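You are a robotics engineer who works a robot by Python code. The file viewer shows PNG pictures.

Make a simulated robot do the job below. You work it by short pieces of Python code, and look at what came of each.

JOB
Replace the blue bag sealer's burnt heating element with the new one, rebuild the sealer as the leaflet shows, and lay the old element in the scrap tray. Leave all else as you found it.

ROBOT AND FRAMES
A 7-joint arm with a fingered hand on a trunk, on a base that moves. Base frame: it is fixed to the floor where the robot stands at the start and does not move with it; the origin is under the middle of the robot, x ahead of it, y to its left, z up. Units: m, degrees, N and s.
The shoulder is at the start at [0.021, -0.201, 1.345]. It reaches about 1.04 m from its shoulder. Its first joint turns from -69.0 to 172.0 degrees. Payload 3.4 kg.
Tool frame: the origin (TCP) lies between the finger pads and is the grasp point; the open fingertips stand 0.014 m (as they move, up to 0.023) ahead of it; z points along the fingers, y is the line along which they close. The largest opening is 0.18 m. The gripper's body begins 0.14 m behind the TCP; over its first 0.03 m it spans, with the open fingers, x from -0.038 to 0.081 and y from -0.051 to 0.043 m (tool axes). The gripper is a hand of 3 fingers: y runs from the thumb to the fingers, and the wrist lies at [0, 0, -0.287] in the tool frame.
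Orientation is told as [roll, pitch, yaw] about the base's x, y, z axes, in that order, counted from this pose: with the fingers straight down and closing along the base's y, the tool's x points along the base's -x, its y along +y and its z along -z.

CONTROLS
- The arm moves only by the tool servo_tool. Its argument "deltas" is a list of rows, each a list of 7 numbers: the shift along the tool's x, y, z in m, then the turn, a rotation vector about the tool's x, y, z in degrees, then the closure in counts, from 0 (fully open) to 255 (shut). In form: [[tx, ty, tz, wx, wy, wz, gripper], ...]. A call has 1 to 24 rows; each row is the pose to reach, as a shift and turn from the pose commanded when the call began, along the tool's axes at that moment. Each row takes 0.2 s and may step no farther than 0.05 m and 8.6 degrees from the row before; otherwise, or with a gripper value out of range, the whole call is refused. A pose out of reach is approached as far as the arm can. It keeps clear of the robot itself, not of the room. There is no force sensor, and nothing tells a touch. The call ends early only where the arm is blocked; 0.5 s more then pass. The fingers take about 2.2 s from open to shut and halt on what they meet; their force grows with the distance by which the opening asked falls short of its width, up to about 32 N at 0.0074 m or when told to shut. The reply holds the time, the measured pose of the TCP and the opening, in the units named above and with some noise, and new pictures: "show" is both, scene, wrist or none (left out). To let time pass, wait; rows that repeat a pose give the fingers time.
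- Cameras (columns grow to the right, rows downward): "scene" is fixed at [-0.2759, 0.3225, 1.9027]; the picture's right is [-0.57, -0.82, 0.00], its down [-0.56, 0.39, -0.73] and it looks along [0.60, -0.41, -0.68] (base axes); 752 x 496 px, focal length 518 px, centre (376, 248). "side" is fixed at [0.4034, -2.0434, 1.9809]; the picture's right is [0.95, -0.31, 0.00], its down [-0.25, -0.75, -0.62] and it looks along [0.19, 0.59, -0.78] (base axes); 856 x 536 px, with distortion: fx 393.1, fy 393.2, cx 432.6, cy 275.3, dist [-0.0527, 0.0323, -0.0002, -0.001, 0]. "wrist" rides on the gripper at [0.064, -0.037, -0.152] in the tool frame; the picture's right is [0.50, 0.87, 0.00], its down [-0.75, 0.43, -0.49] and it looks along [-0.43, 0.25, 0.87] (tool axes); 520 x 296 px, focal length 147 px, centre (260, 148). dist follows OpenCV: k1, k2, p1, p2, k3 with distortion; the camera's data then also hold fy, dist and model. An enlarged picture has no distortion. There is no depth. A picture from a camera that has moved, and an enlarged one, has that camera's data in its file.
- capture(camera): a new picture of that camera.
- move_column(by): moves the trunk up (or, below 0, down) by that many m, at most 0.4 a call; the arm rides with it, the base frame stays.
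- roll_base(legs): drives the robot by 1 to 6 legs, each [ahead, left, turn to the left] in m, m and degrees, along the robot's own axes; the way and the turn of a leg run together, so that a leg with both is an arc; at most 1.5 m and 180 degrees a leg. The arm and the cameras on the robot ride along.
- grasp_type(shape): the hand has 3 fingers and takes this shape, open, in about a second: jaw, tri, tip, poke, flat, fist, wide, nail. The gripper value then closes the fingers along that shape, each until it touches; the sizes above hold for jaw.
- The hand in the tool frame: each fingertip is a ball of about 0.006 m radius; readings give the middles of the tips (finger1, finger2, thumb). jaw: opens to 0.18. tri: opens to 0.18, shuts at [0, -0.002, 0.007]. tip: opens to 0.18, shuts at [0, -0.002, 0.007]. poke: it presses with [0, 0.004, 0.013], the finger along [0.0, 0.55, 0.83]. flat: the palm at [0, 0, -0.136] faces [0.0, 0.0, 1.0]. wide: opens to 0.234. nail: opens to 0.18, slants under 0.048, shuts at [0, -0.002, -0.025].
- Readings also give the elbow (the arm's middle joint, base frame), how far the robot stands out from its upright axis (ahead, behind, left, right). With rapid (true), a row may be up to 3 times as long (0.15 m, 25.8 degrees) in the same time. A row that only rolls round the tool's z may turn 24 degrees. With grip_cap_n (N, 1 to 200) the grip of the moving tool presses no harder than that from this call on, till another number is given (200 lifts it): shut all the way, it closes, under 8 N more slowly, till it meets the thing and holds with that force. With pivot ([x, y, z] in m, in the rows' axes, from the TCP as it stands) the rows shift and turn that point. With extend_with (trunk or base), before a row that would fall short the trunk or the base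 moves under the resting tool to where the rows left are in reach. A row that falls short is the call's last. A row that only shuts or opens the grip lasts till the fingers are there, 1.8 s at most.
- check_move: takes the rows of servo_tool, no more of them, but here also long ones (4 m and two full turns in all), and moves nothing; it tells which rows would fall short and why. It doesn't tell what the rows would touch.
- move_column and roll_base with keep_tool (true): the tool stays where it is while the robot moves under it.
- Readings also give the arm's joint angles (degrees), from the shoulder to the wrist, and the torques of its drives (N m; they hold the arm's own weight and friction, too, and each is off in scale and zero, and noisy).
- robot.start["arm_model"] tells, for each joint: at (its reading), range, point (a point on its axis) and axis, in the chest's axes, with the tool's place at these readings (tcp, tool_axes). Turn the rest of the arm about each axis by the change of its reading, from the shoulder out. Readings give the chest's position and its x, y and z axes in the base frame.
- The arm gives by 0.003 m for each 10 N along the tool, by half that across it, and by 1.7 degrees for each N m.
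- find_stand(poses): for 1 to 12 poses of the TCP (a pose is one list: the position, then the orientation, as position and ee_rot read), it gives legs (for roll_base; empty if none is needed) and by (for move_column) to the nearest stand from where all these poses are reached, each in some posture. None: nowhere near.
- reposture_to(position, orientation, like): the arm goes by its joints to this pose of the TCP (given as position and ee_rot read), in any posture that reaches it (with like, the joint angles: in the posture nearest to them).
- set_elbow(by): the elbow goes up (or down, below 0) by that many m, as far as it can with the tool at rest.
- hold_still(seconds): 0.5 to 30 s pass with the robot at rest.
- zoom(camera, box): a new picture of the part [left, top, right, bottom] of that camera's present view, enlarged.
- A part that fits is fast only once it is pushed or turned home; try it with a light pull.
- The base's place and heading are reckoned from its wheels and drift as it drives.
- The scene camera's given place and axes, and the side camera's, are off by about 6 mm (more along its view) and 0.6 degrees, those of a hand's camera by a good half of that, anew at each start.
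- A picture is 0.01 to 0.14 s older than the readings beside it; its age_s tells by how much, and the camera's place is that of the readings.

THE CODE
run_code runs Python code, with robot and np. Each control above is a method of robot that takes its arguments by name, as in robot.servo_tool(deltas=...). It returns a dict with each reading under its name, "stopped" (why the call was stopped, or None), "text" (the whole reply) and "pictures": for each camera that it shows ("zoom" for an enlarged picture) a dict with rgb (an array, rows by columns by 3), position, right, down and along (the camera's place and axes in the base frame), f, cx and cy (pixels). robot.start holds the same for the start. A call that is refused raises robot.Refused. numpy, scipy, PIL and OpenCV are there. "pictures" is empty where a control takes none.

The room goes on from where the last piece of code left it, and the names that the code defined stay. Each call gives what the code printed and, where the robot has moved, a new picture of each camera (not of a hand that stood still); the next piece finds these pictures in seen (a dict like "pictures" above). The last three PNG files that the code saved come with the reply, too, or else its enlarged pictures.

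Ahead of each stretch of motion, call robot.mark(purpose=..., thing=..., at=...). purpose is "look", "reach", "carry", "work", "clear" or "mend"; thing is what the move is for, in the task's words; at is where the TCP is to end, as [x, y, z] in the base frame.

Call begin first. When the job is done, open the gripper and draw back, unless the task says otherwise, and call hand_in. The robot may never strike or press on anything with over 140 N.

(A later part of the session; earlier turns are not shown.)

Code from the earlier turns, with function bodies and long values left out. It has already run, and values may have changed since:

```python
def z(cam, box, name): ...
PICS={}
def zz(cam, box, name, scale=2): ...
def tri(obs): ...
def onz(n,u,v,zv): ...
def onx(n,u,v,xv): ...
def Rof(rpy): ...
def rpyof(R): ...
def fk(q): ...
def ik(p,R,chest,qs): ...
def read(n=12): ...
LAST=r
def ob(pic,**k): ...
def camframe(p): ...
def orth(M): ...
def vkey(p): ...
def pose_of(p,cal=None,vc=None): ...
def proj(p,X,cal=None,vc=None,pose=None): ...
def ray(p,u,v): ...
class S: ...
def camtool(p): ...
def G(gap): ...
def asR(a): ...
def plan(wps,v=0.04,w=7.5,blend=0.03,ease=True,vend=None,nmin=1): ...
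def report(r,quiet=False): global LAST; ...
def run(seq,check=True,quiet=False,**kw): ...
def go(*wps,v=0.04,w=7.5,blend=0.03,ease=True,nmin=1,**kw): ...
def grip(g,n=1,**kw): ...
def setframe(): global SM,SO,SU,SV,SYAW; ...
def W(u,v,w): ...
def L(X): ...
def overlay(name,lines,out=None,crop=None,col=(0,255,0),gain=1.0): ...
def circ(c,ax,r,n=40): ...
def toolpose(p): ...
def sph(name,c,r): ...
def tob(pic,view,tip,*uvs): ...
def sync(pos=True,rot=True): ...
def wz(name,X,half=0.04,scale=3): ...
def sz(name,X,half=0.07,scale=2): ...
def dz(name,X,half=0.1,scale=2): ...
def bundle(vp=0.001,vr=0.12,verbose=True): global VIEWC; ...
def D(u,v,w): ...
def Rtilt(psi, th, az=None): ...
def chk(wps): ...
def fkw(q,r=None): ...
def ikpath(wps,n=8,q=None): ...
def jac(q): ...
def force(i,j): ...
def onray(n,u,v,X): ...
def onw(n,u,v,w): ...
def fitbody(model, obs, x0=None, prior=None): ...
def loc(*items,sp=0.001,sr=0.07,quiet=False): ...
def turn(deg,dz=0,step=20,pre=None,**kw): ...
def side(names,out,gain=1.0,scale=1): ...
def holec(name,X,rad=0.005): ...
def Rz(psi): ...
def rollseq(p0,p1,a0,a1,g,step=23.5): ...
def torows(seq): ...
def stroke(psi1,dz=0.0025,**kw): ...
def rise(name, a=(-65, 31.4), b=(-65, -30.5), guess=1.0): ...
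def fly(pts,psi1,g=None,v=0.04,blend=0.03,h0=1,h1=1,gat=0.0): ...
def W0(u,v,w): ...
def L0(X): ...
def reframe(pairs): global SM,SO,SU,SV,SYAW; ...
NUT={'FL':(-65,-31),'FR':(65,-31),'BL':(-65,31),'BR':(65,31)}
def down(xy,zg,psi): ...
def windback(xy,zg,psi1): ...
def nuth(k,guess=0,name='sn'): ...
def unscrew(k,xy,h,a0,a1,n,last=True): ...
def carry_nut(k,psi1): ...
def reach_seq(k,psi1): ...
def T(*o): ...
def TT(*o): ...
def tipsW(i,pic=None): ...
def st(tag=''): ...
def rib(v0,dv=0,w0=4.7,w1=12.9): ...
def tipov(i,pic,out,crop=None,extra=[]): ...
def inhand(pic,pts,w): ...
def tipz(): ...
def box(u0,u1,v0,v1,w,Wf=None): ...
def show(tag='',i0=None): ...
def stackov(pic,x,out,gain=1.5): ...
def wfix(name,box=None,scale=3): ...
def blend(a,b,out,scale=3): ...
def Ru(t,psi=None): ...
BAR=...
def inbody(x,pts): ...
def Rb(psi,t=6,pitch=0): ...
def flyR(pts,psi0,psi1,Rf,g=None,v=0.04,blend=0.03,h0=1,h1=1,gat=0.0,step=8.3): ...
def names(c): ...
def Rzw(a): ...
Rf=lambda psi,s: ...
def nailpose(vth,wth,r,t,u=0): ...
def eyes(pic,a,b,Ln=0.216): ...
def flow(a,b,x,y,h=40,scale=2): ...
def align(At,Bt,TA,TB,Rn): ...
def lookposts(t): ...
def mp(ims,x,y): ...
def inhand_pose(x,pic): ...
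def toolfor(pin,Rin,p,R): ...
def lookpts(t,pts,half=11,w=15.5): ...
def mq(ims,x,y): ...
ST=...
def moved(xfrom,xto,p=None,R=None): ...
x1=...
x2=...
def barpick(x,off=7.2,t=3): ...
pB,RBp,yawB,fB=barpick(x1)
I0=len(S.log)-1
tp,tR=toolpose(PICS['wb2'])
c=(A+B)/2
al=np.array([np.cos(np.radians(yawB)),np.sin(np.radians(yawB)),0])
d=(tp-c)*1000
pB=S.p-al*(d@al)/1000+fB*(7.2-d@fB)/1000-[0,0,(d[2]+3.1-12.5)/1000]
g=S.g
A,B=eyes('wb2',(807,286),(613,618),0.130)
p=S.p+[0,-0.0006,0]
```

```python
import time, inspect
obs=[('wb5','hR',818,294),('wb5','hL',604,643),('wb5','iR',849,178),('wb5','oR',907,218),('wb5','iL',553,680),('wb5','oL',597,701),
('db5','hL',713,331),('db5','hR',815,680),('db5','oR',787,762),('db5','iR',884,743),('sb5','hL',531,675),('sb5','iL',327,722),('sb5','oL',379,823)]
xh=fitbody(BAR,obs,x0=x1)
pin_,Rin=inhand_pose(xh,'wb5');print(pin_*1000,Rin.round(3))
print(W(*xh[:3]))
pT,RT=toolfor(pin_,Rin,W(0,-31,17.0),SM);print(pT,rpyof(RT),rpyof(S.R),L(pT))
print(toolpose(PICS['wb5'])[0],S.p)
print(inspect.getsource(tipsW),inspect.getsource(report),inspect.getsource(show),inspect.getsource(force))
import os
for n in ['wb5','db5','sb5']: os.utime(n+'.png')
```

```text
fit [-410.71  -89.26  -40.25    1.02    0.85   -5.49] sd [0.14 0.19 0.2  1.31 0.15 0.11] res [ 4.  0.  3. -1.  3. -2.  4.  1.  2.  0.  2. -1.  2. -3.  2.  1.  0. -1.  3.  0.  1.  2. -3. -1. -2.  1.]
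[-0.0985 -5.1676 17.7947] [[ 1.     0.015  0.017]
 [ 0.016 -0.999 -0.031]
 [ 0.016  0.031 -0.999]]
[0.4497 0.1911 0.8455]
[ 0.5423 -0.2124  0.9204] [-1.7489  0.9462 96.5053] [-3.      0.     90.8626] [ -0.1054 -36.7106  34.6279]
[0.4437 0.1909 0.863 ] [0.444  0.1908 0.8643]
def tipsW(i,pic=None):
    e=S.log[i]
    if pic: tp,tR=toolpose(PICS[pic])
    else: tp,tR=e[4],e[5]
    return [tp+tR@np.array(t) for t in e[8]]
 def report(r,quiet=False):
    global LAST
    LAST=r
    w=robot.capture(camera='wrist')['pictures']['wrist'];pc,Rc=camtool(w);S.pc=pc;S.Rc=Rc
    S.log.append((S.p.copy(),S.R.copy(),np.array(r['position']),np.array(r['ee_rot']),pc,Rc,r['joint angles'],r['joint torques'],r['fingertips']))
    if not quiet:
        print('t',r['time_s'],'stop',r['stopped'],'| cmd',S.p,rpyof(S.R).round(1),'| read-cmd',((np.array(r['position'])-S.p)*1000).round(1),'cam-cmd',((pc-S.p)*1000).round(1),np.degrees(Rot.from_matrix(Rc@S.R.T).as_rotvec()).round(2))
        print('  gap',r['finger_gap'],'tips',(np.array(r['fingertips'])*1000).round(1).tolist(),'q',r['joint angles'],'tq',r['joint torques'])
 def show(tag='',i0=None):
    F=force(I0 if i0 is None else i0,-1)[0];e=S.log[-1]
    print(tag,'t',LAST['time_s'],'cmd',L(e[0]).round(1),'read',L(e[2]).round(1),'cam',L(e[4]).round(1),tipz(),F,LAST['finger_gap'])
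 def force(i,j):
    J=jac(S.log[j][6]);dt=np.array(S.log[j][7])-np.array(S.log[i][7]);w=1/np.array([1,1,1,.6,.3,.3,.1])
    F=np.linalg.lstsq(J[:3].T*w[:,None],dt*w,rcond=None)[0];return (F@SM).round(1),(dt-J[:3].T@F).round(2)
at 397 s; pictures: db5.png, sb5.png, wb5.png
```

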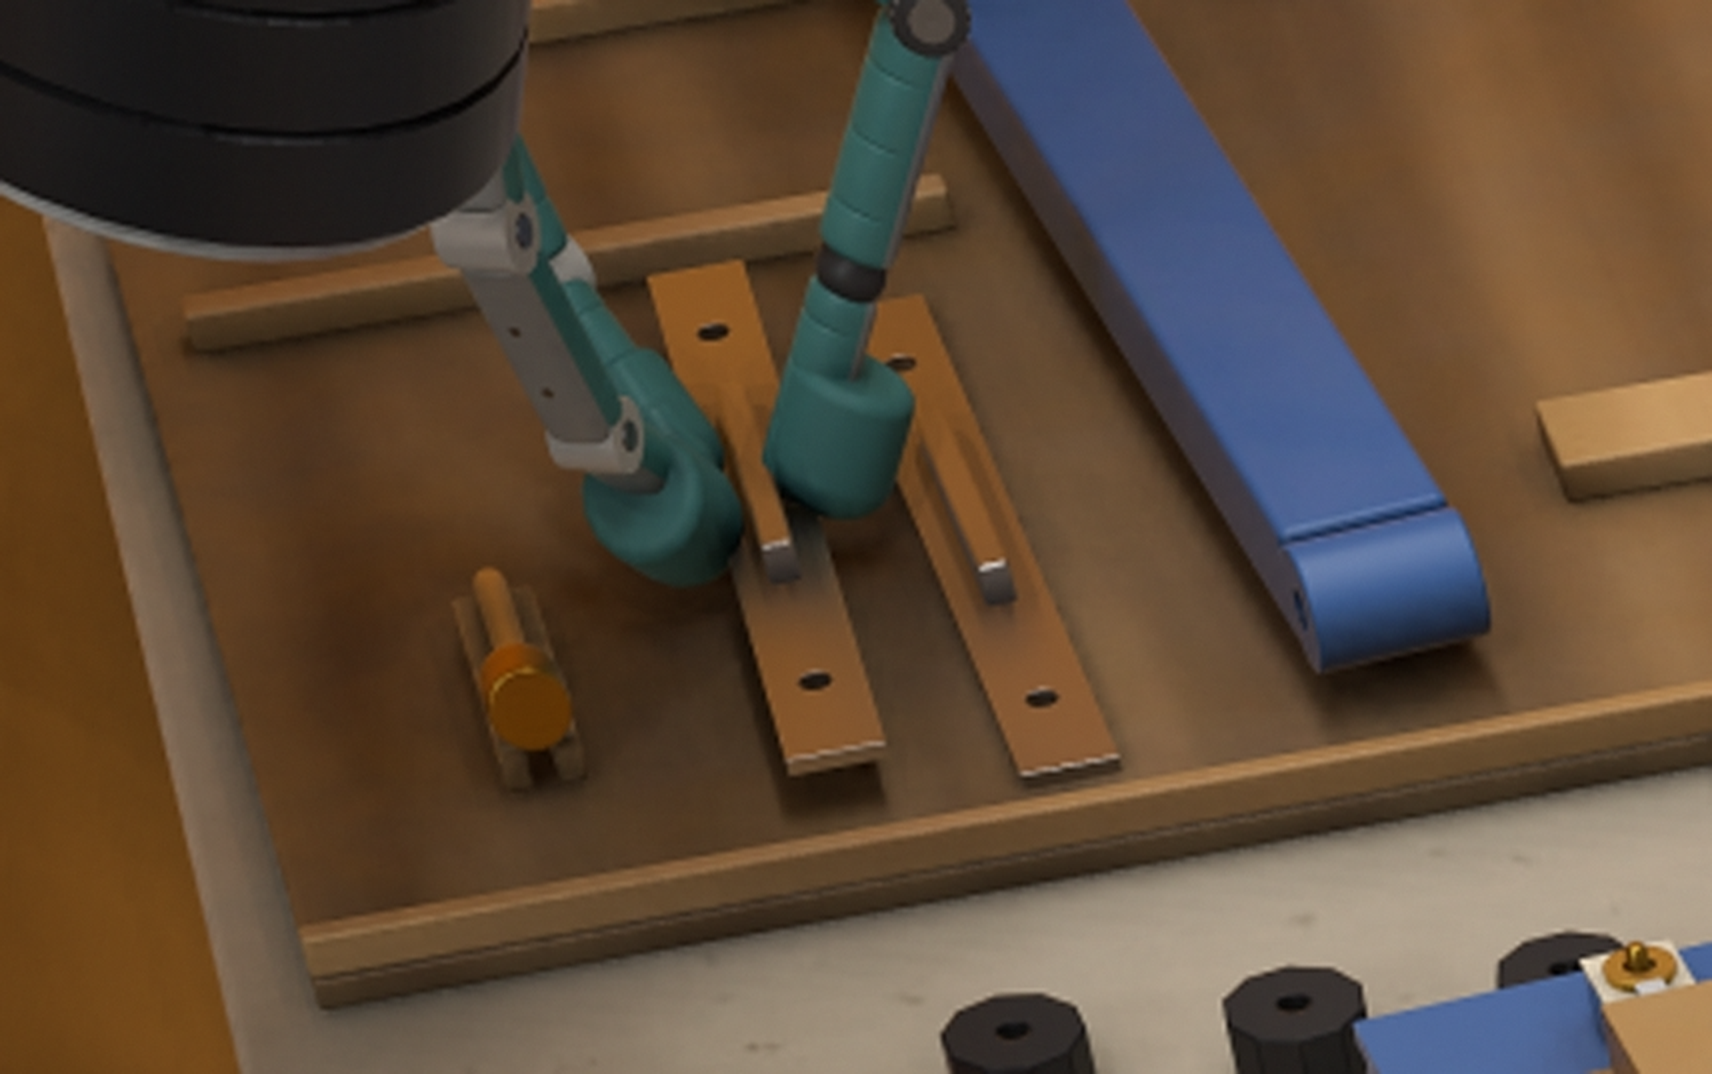

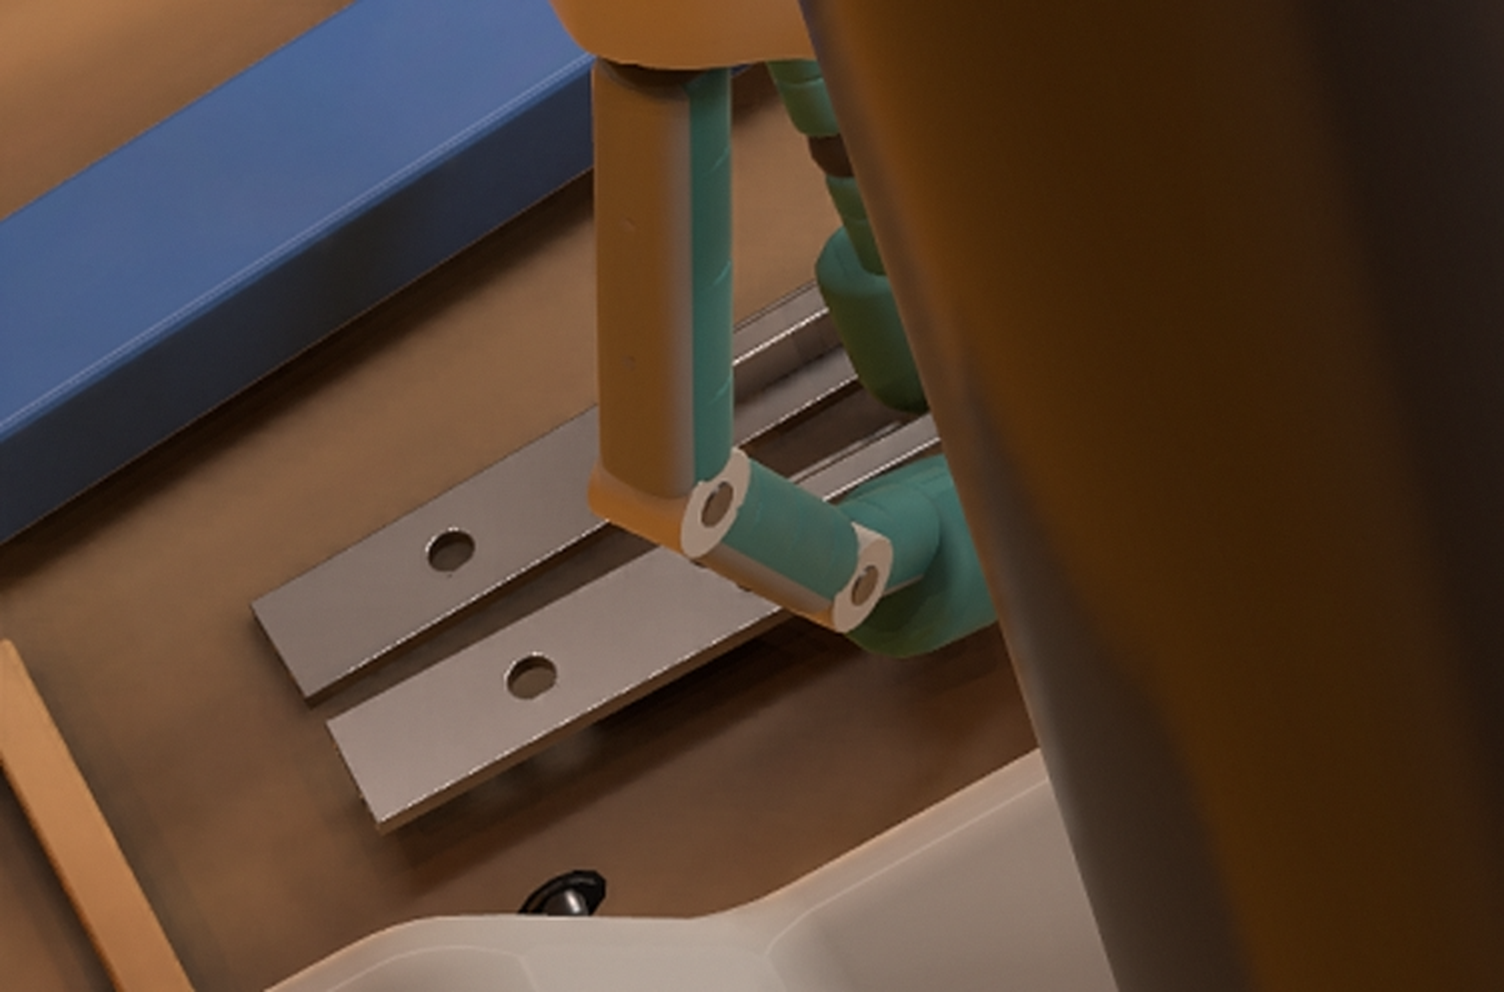

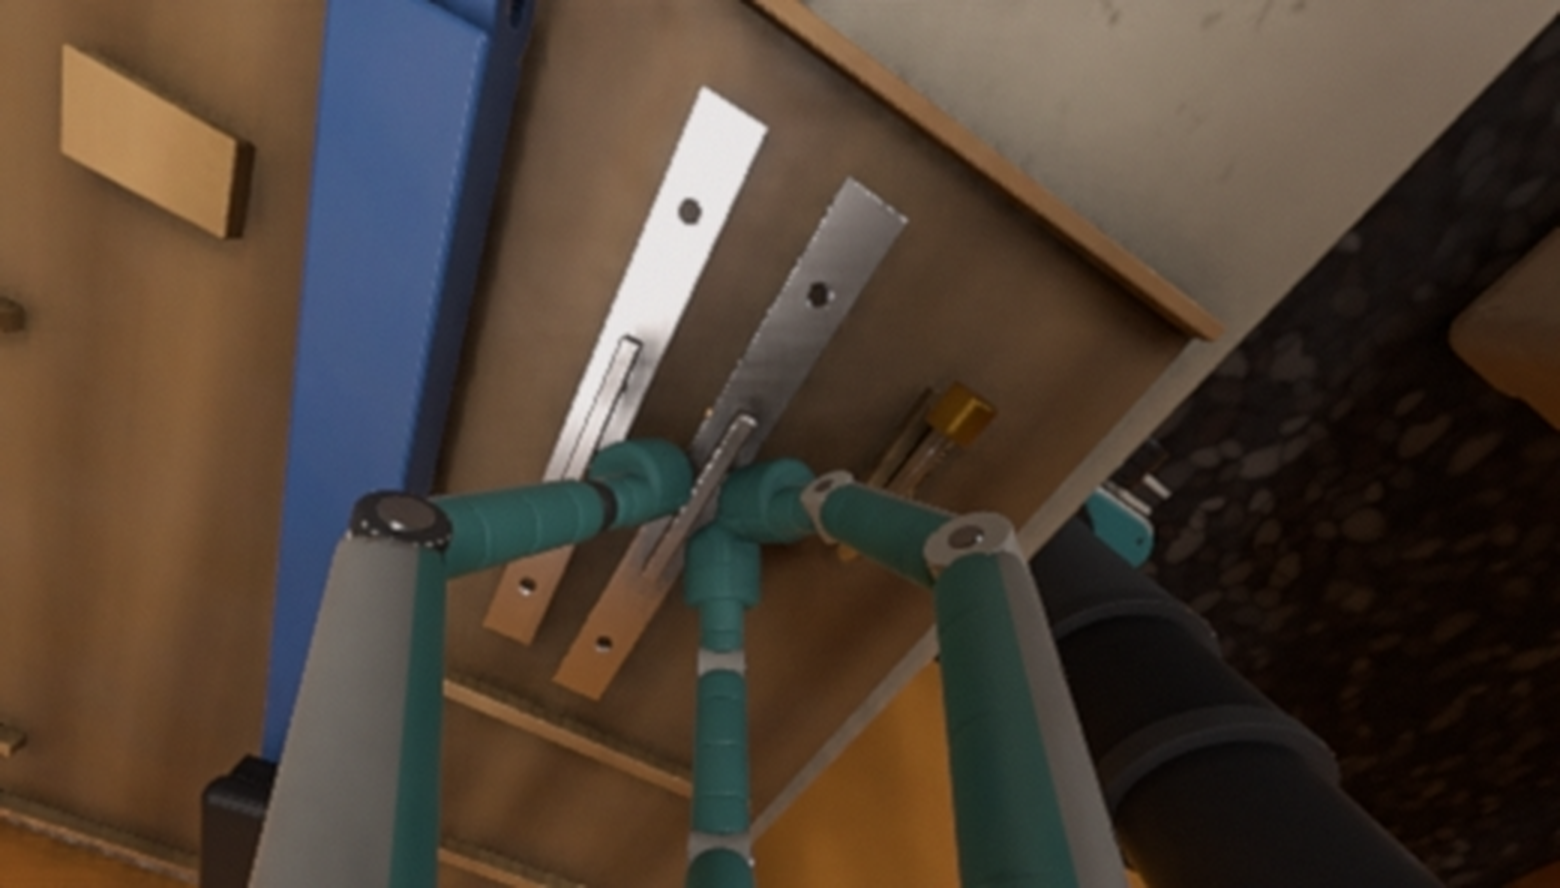

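```python
pT,RT=toolfor(pin_,Rin,W(0,-31,18.5),SM)
robot.mark(purpose='carry',thing='front clamp bar',at=[float(a) for a in pT-[0,0,0.018]])
p0=S.p.copy()
seq=plan([(p0+[0.002,-0.005,0.035],None,None),(np.array([0.47,0.10,0.945]),None,None),(np.array([pT[0]-0.002,pT[1]+0.02,0.945]),RT,None),(pT,RT,None)],v=[0.015,0.03,0.03,0.010],blend=0.03)
print(len(seq))
run(seq);S.psi=rpyof(RT)[2]
MS=lookpts('f1',[NUT['FL'],NUT['FR']],w=19)
```

```text
21
t 401.6 stop None | cmd [ 0.5423 -0.2124  0.9219] [-1.7  0.9 96.5] | read-cmd [-0.6  1.8 -1.1] cam-cmd [-0.1 -0.3 -1.5] [-0.07  0.19  0.21]
  gap 0.01 tips [[1.9, 5.8, 7.4], [-5.4, 5.9, 5.2], [0.1, -14.0, 6.8]] q [72.9, 76.1, -74.6, 90.6, -96.1, 85.9, 7.4] tq [13.75, 6.89, 9.75, 1.61, 0.93, -0.07, -0.1]
at 402 s; pictures: scene, wrist, side, ddf1.png, mos.png, ssf1.png
```

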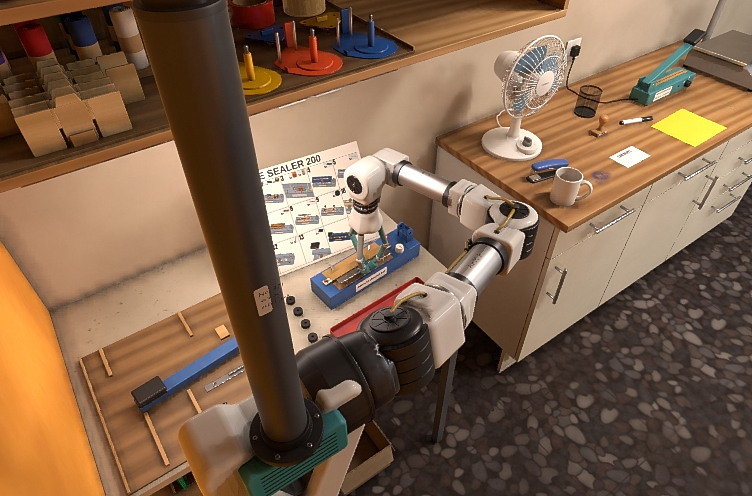

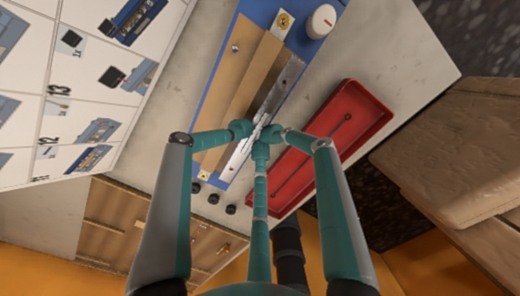

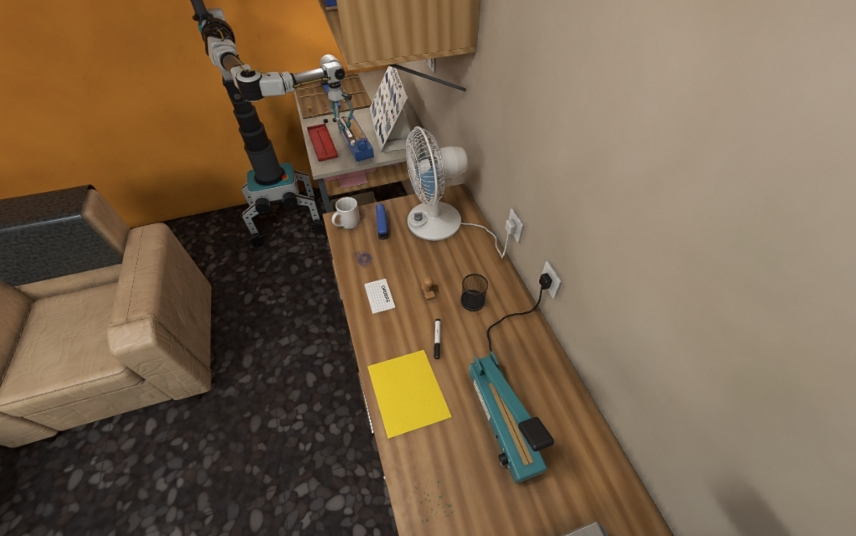

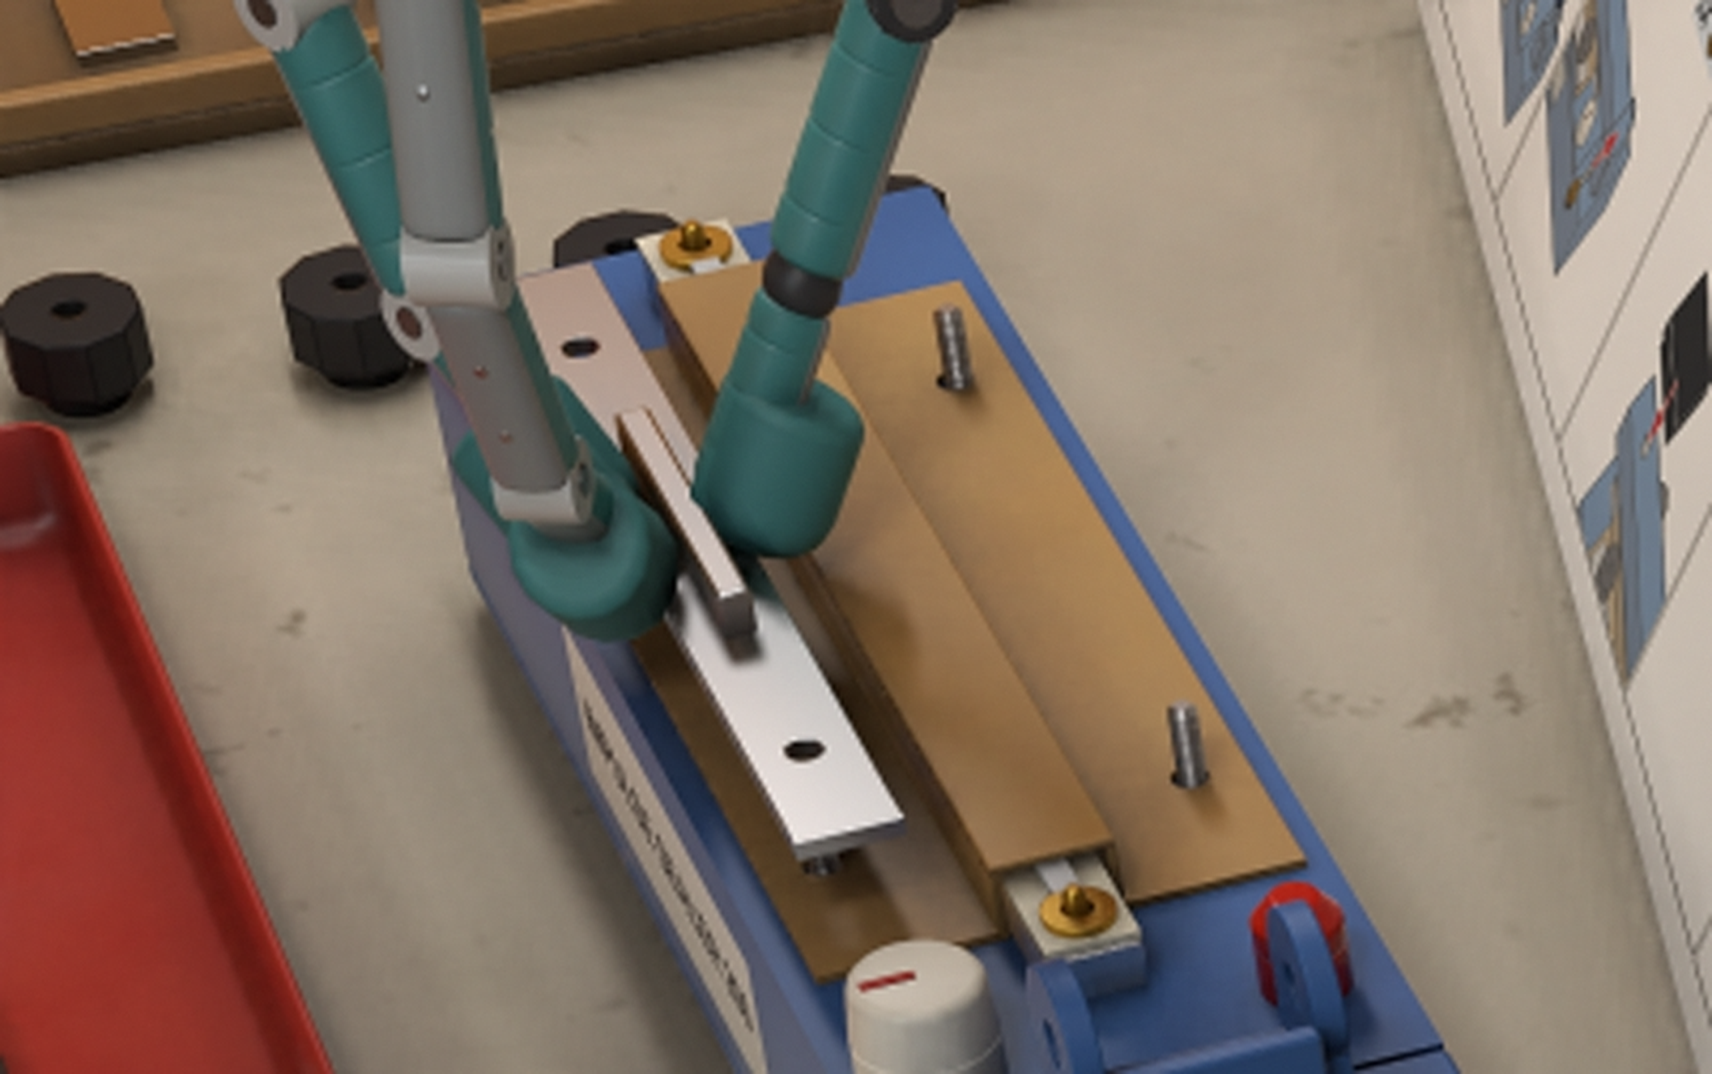

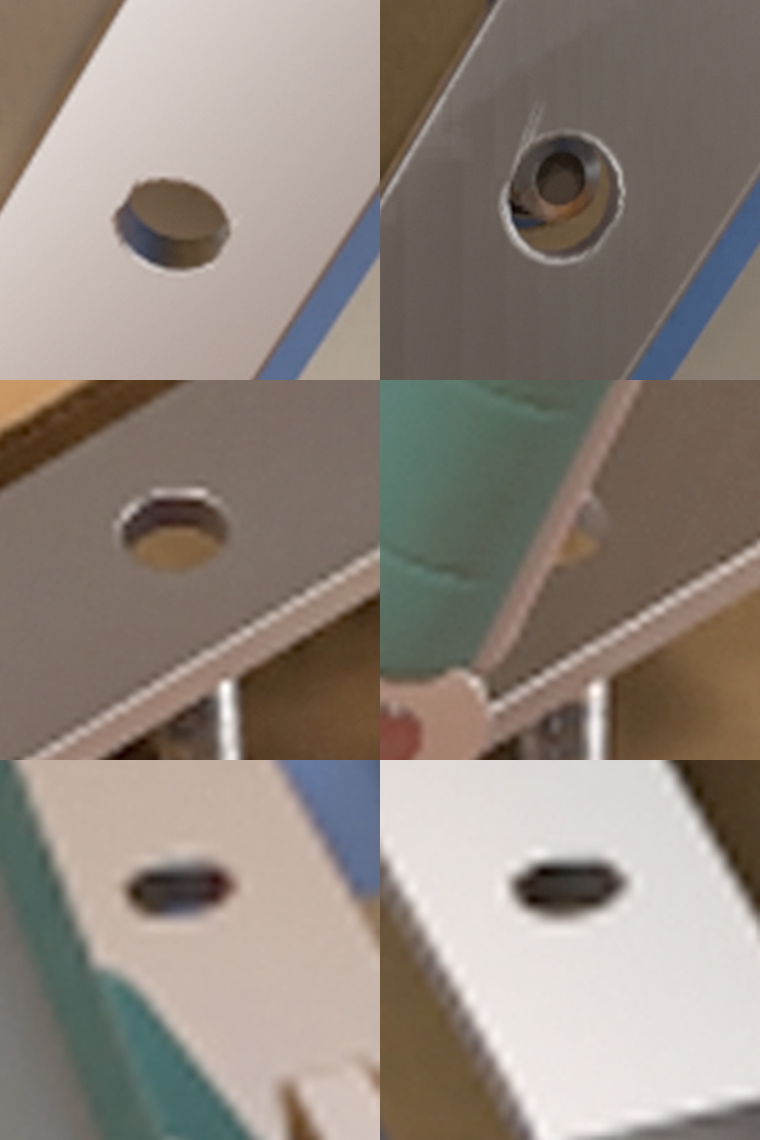

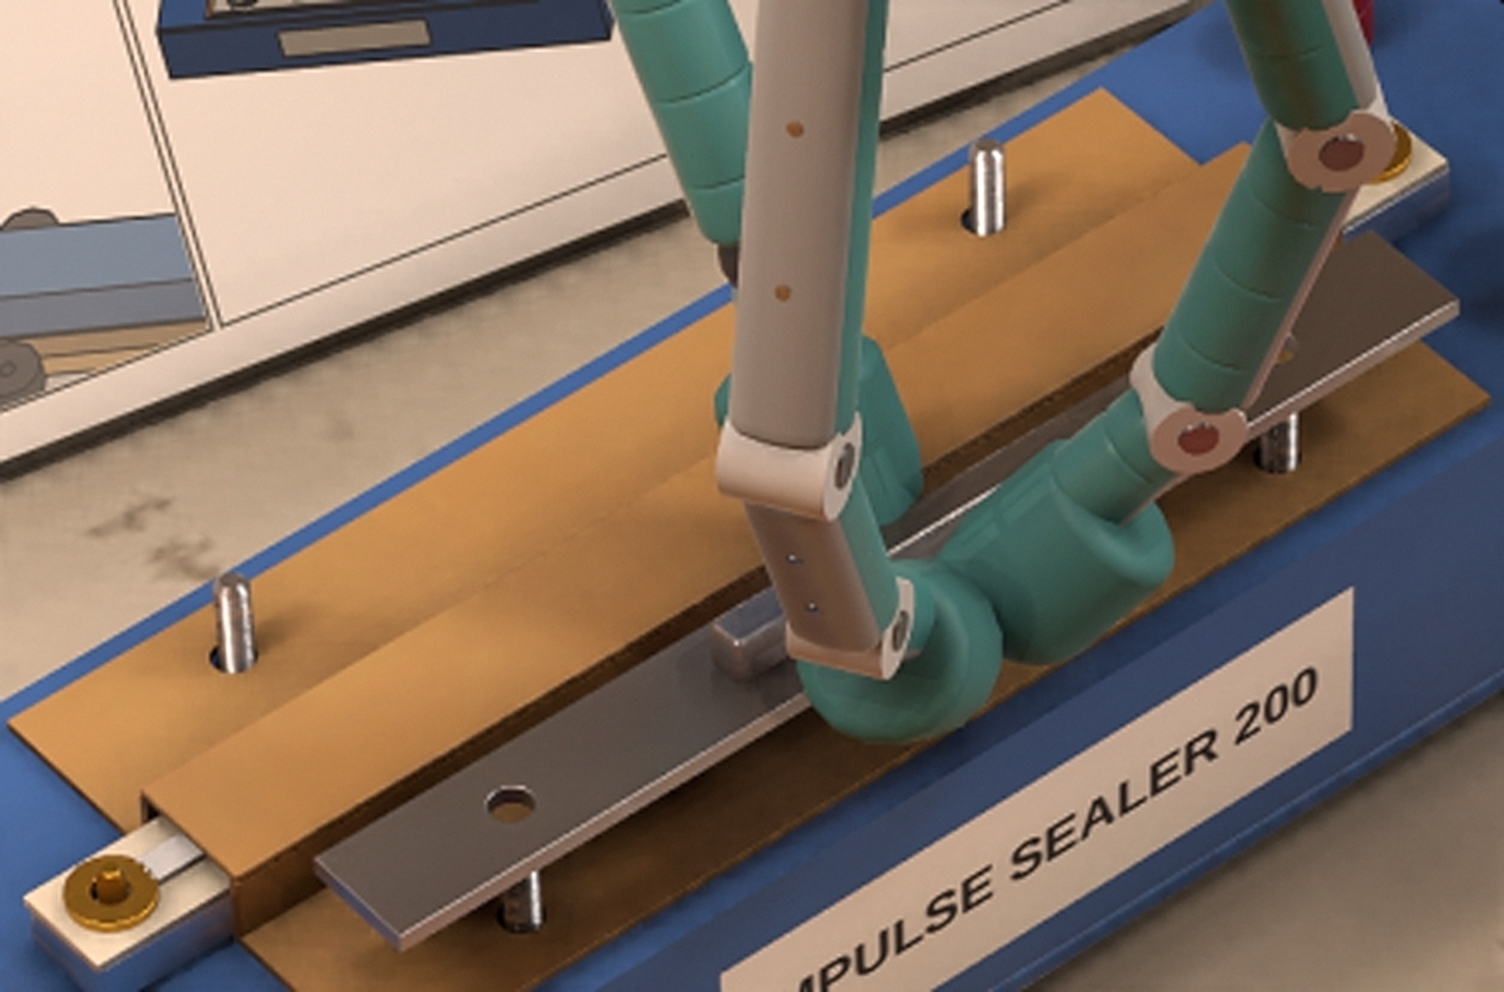

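```python
q=lambda x,y:mq(MS,x,y)
XL,e=tri([q(172,224),q(174,529),q(180,886)]) if False else (None,None)
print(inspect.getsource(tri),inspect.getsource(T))
def o(n,x,y):
    a=mq(MS,x,y);return (a[0],n,a[1],a[2])
obs=[o('hL',172,224),o('hR',563,197),o('hL',174,529),o('hL',180,886),o('hR',568,885),
('ssf1','iL',316,860),('ssf1','oL',400,936),('ssf1','oR',1459,302),('ddf1','oR',794,845),('ddf1','iR',903,818),('ddf1','iL',590,264)]
xf=fitbody(BAR,obs,x0=[0,-31,17,0,0,0])
obs2=[a for a in obs if not a[0].startswith('w')]
xf2=fitbody(BAR,obs2,x0=[0,-31,17,0,0,0])
a=mq(MS,560,177);print('stud via wrist',L(onz(a[0],a[1],a[2],0.9012)));a=mq(MS,563,197);print('hole via wrist',L(onz(a[0],a[1],a[2],W(0,0,xf[2]+4.7)[2])))
for k in ST: print(k,L(ST[k]))
```

```text
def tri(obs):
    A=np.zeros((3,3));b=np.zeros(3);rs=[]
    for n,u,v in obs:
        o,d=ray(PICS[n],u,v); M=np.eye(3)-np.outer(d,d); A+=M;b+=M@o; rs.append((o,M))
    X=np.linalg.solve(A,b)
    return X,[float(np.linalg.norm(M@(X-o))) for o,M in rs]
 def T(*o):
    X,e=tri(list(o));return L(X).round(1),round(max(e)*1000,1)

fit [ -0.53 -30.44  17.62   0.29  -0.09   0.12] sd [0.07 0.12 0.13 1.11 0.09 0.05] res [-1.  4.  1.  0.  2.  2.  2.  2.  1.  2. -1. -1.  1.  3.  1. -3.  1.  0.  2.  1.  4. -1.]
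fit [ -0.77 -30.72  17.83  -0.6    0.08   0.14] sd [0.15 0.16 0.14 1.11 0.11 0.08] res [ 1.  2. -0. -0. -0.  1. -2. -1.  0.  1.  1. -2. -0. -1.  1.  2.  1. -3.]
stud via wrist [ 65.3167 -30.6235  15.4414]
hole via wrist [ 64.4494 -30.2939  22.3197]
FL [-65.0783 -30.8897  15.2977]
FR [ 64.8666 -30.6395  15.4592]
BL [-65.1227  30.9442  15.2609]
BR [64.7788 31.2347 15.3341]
at 402 s; pictures: none, as the robot has not moved
```

```python
I0=len(S.log)-1
p1=S.p+D(0.7,-0.2,0)
seq=[(p1+D(0,0,-d),S.R,255) for d in (0.8,2.0,3.5,5.0,6.5,8.0)]
run(seq,quiet=True);show()
MS=lookpts('f2',[NUT['FL'],NUT['FR']],w=14)
```

```text
t 403.2 cmd [  0.6 -36.9  28.1] read [ -0.9 -35.5  26.7] cam [  1.1 -36.2  26.3] [[1.9, 5.8, 7.4], [-5.4, 5.9, 5.2], [0.1, -14.0, 6.8]] [-0.   0.3 -0.5] 0.01
at 403 s; pictures: scene, wrist, side, ddf2.png, mos.png, ssf2.png
```

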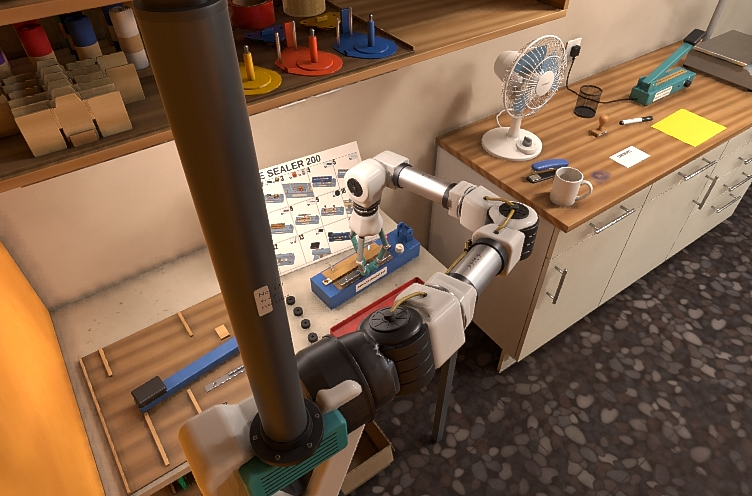

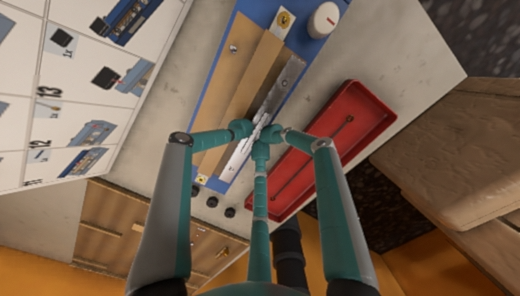

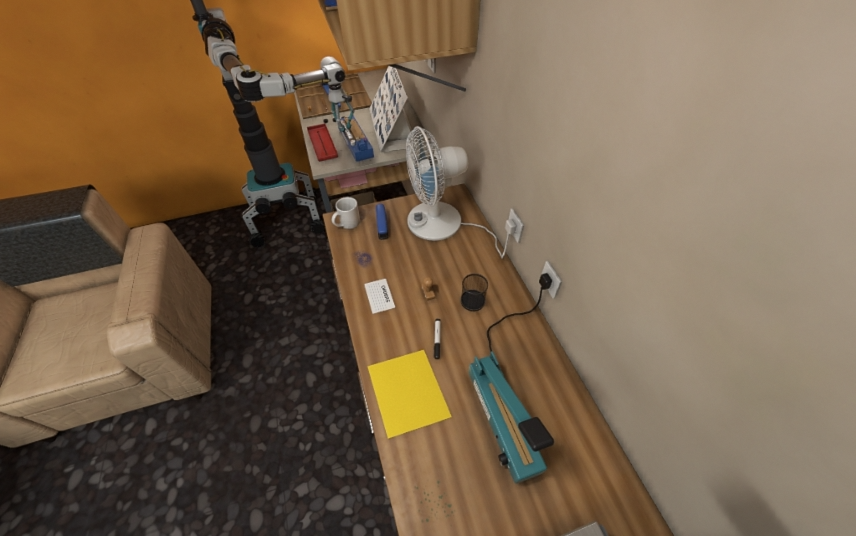

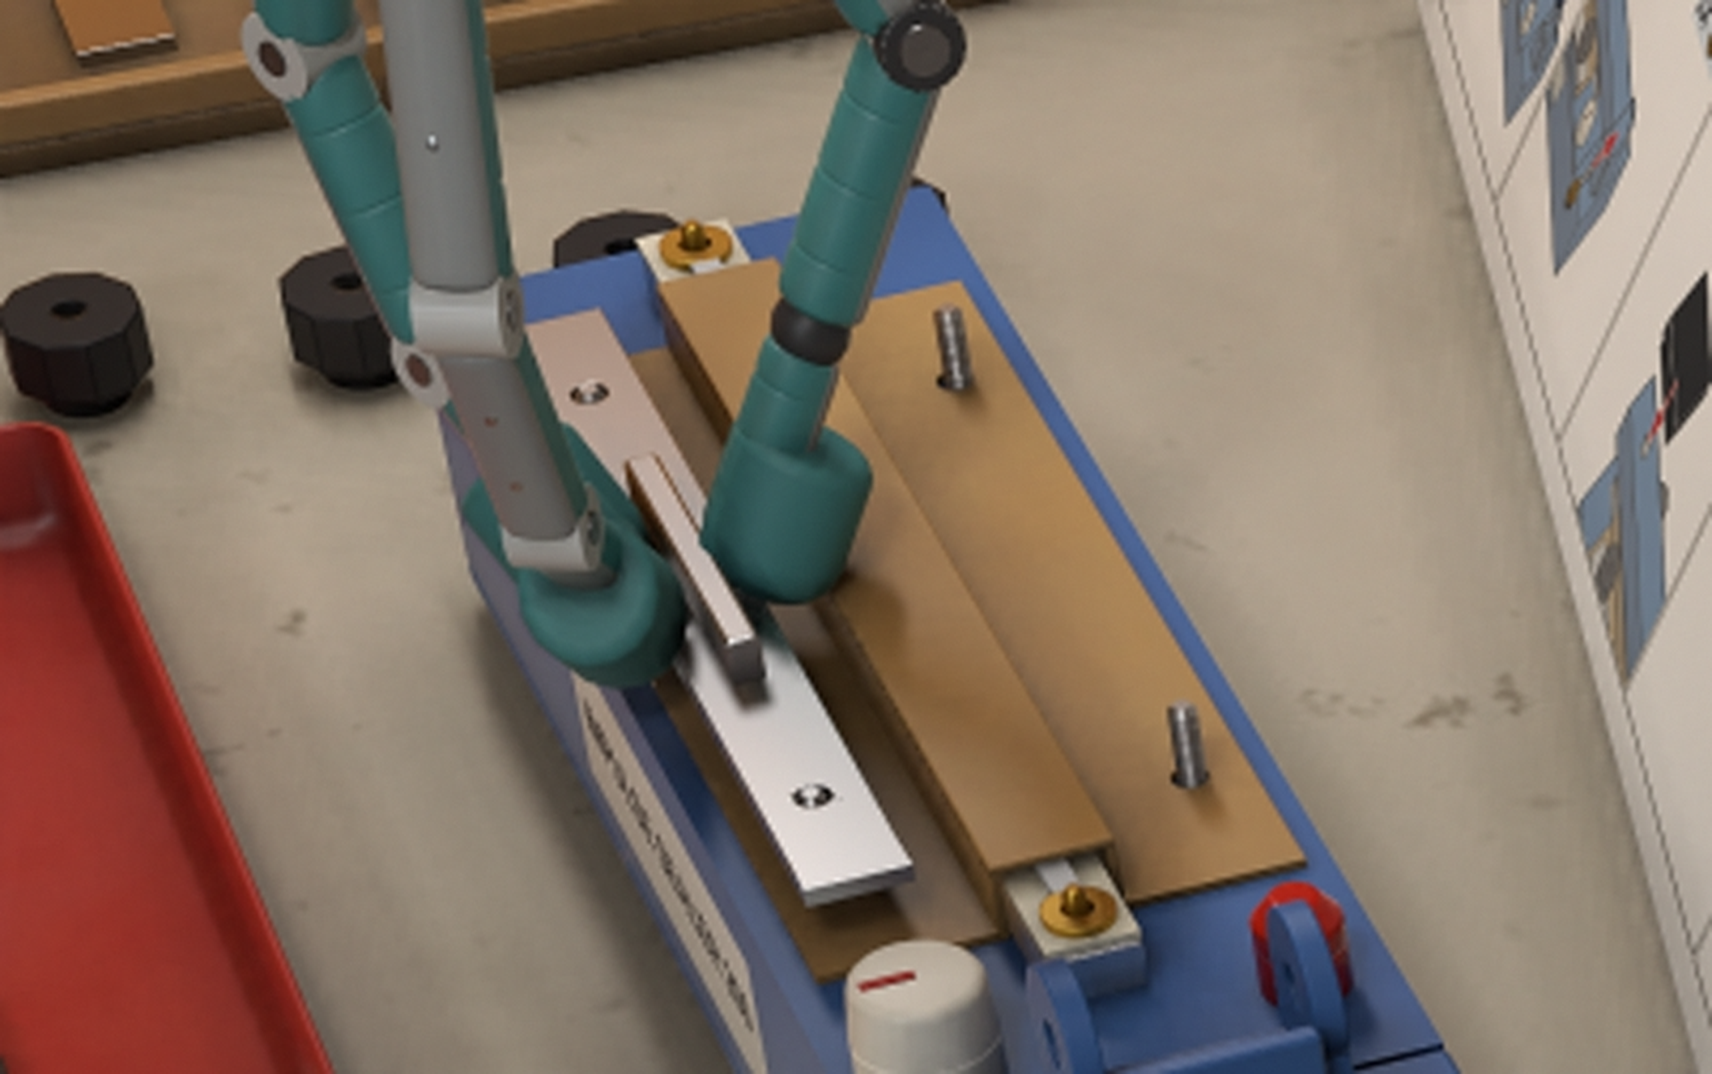

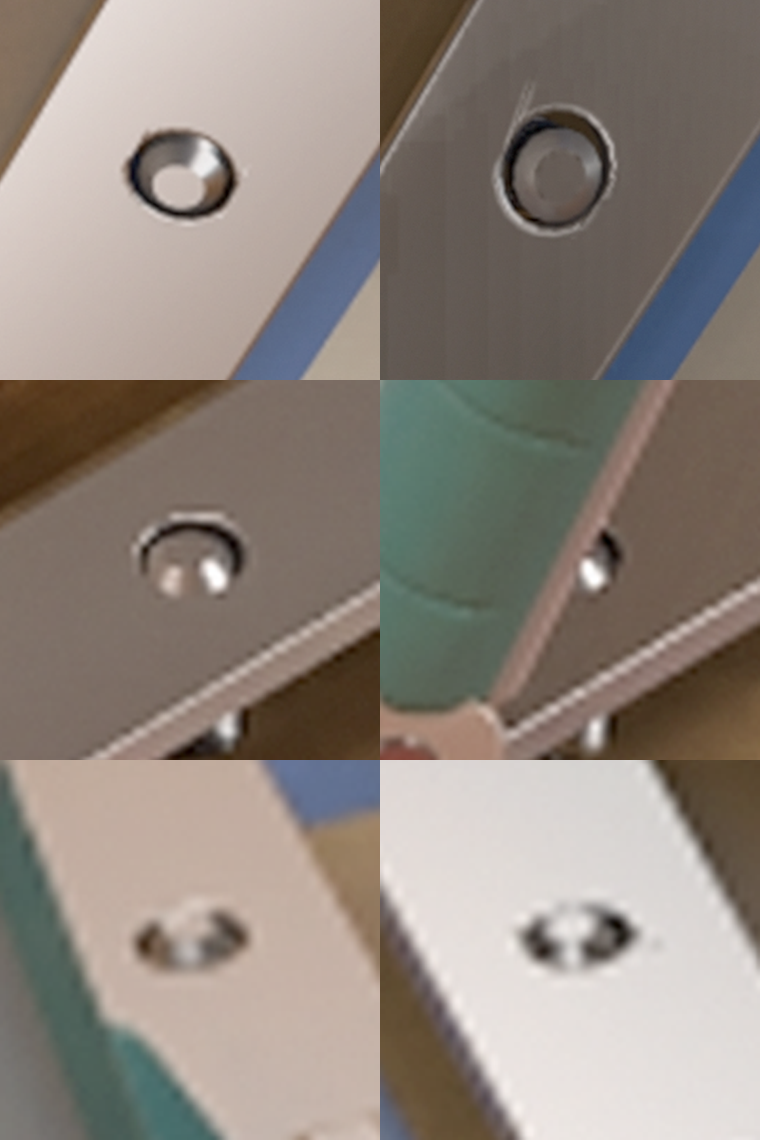

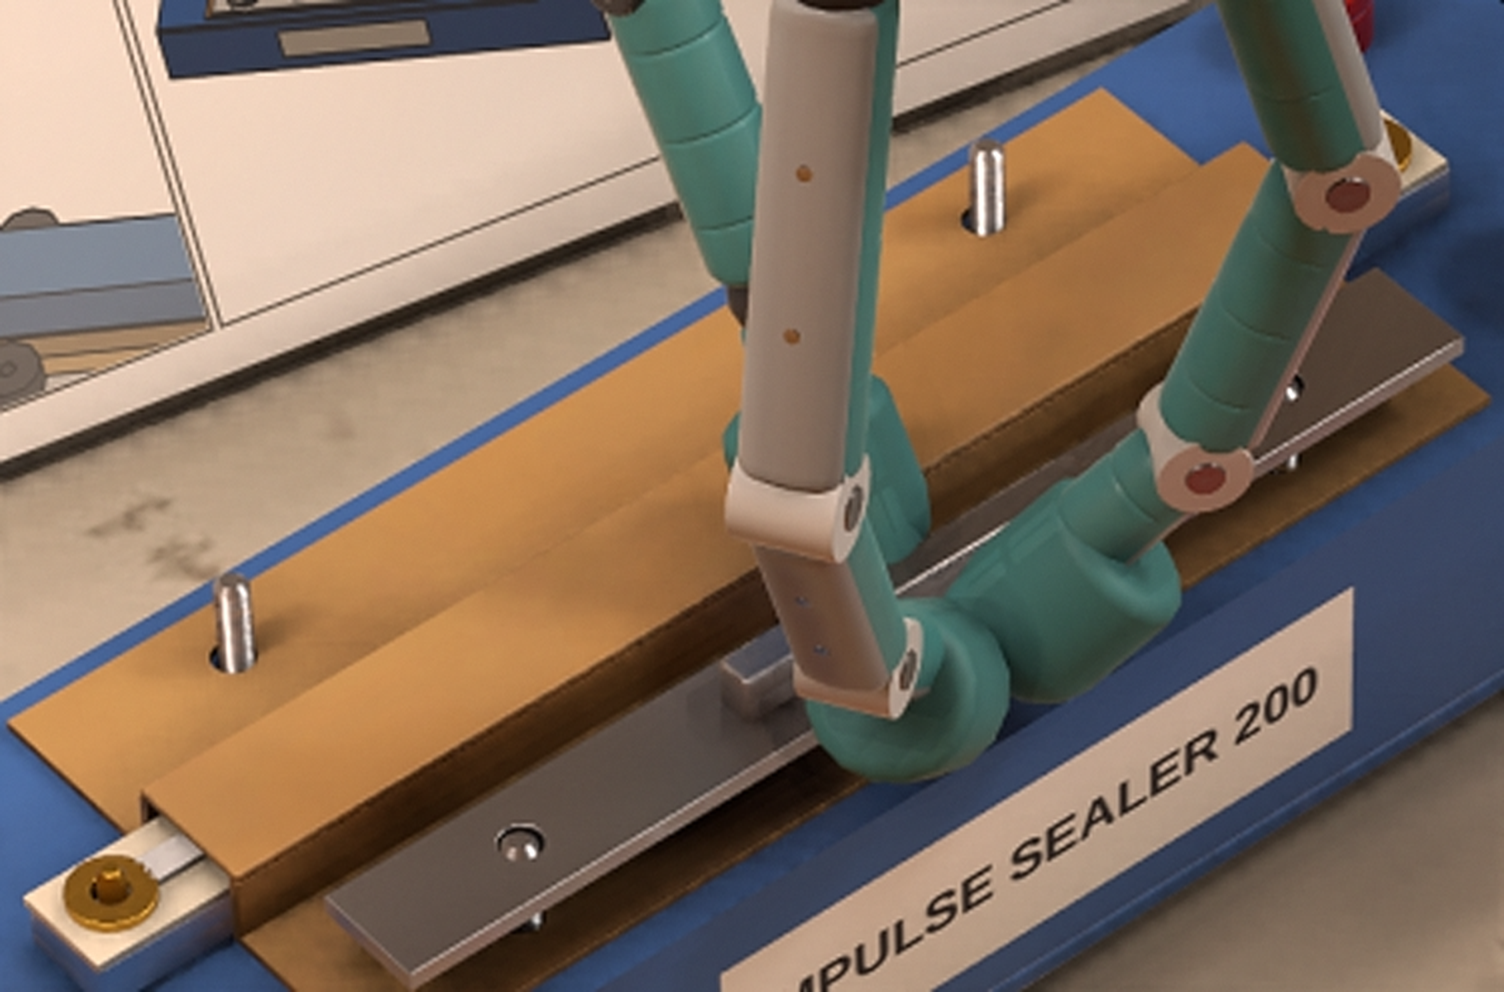

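```python
p1=S.p.copy()
run([(p1+D(0,0,-d),S.R,255) for d in (1.5,3.5,5.5,7.2,8.4)],quiet=True);show()
robot.mark(purpose='clear',thing='front clamp bar',at=[float(a) for a in S.p+[0,0,0.03]])
run([(S.p,S.R,G(0.020))]*2,quiet=True);show()
sz('sf3',W(0,0,12),0.10,2)
pB,RBp,yawB,fB=barpick(x2);pB=pB+[0.001,0,0];print(pB,yawB)
robot.mark(purpose='reach',thing='back clamp bar',at=[float(a) for a in pB])
p0=S.p.copy();g=G(0.026)
seq=plan([(p0+[0,0,0.042],None,None),(np.array([pB[0],pB[1]-0.05,0.93]),RBp,g),(pB+[0,0,0.04],RBp,g),(pB+[0,0,0.016],RBp,g)],v=[0.018,0.045,0.03,0.015],blend=0.025)
print(len(seq));run(seq);S.psi=yawB
zz('wrist',[0,0,520,296],'wc1',3);sz('sf4',W(0,0,12),0.10,2);dz('df4',W(0,0,15),0.11,2)
```

```text
t 404.5 cmd [  0.6 -36.9  19.7] read [ -0.3 -37.7  18.5] cam [  0.8 -37.4  18.2] [[1.9, 5.8, 7.4], [-5.4, 5.9, 5.2], [0.1, -14.0, 6.8]] [ 0.1  0.2 -0.4] 0.01
 t 405.6 cmd [  0.6 -36.9  19.7] read [ -0.5 -37.6  18.8] cam [  0.6 -37.2  18.6] [[14.3, 8.4, 6.9], [-13.7, 8.1, 7.9], [0.0, -16.8, 6.9]] [ 0.1 -0.2 -0.4] 0.0199
[0.4792 0.1919 0.8508] 92.95354275367869
16
t 409.4 stop None | cmd [0.4792 0.1919 0.8668] [-3.  0. 93.] | read-cmd [-1.3  1.5  0.5] cam-cmd [-1.7  0.2 -0.2] [-0.15  0.17  0.16]
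  gap 0.0252 tips [[15.6, 9.6, 7.0], [-16.1, 9.3, 6.4], [0.1, -19.4, 6.9]] q [70.0, 35.7, -80.3, 109.9, -110.3, 92.3, 69.1] tq [18.45, 2.36, 8.84, 3.49, 0.86, -0.02, -0.1]
at 409 s; pictures: scene, wrist, side, wc1.png, sf4.png, df4.png
```

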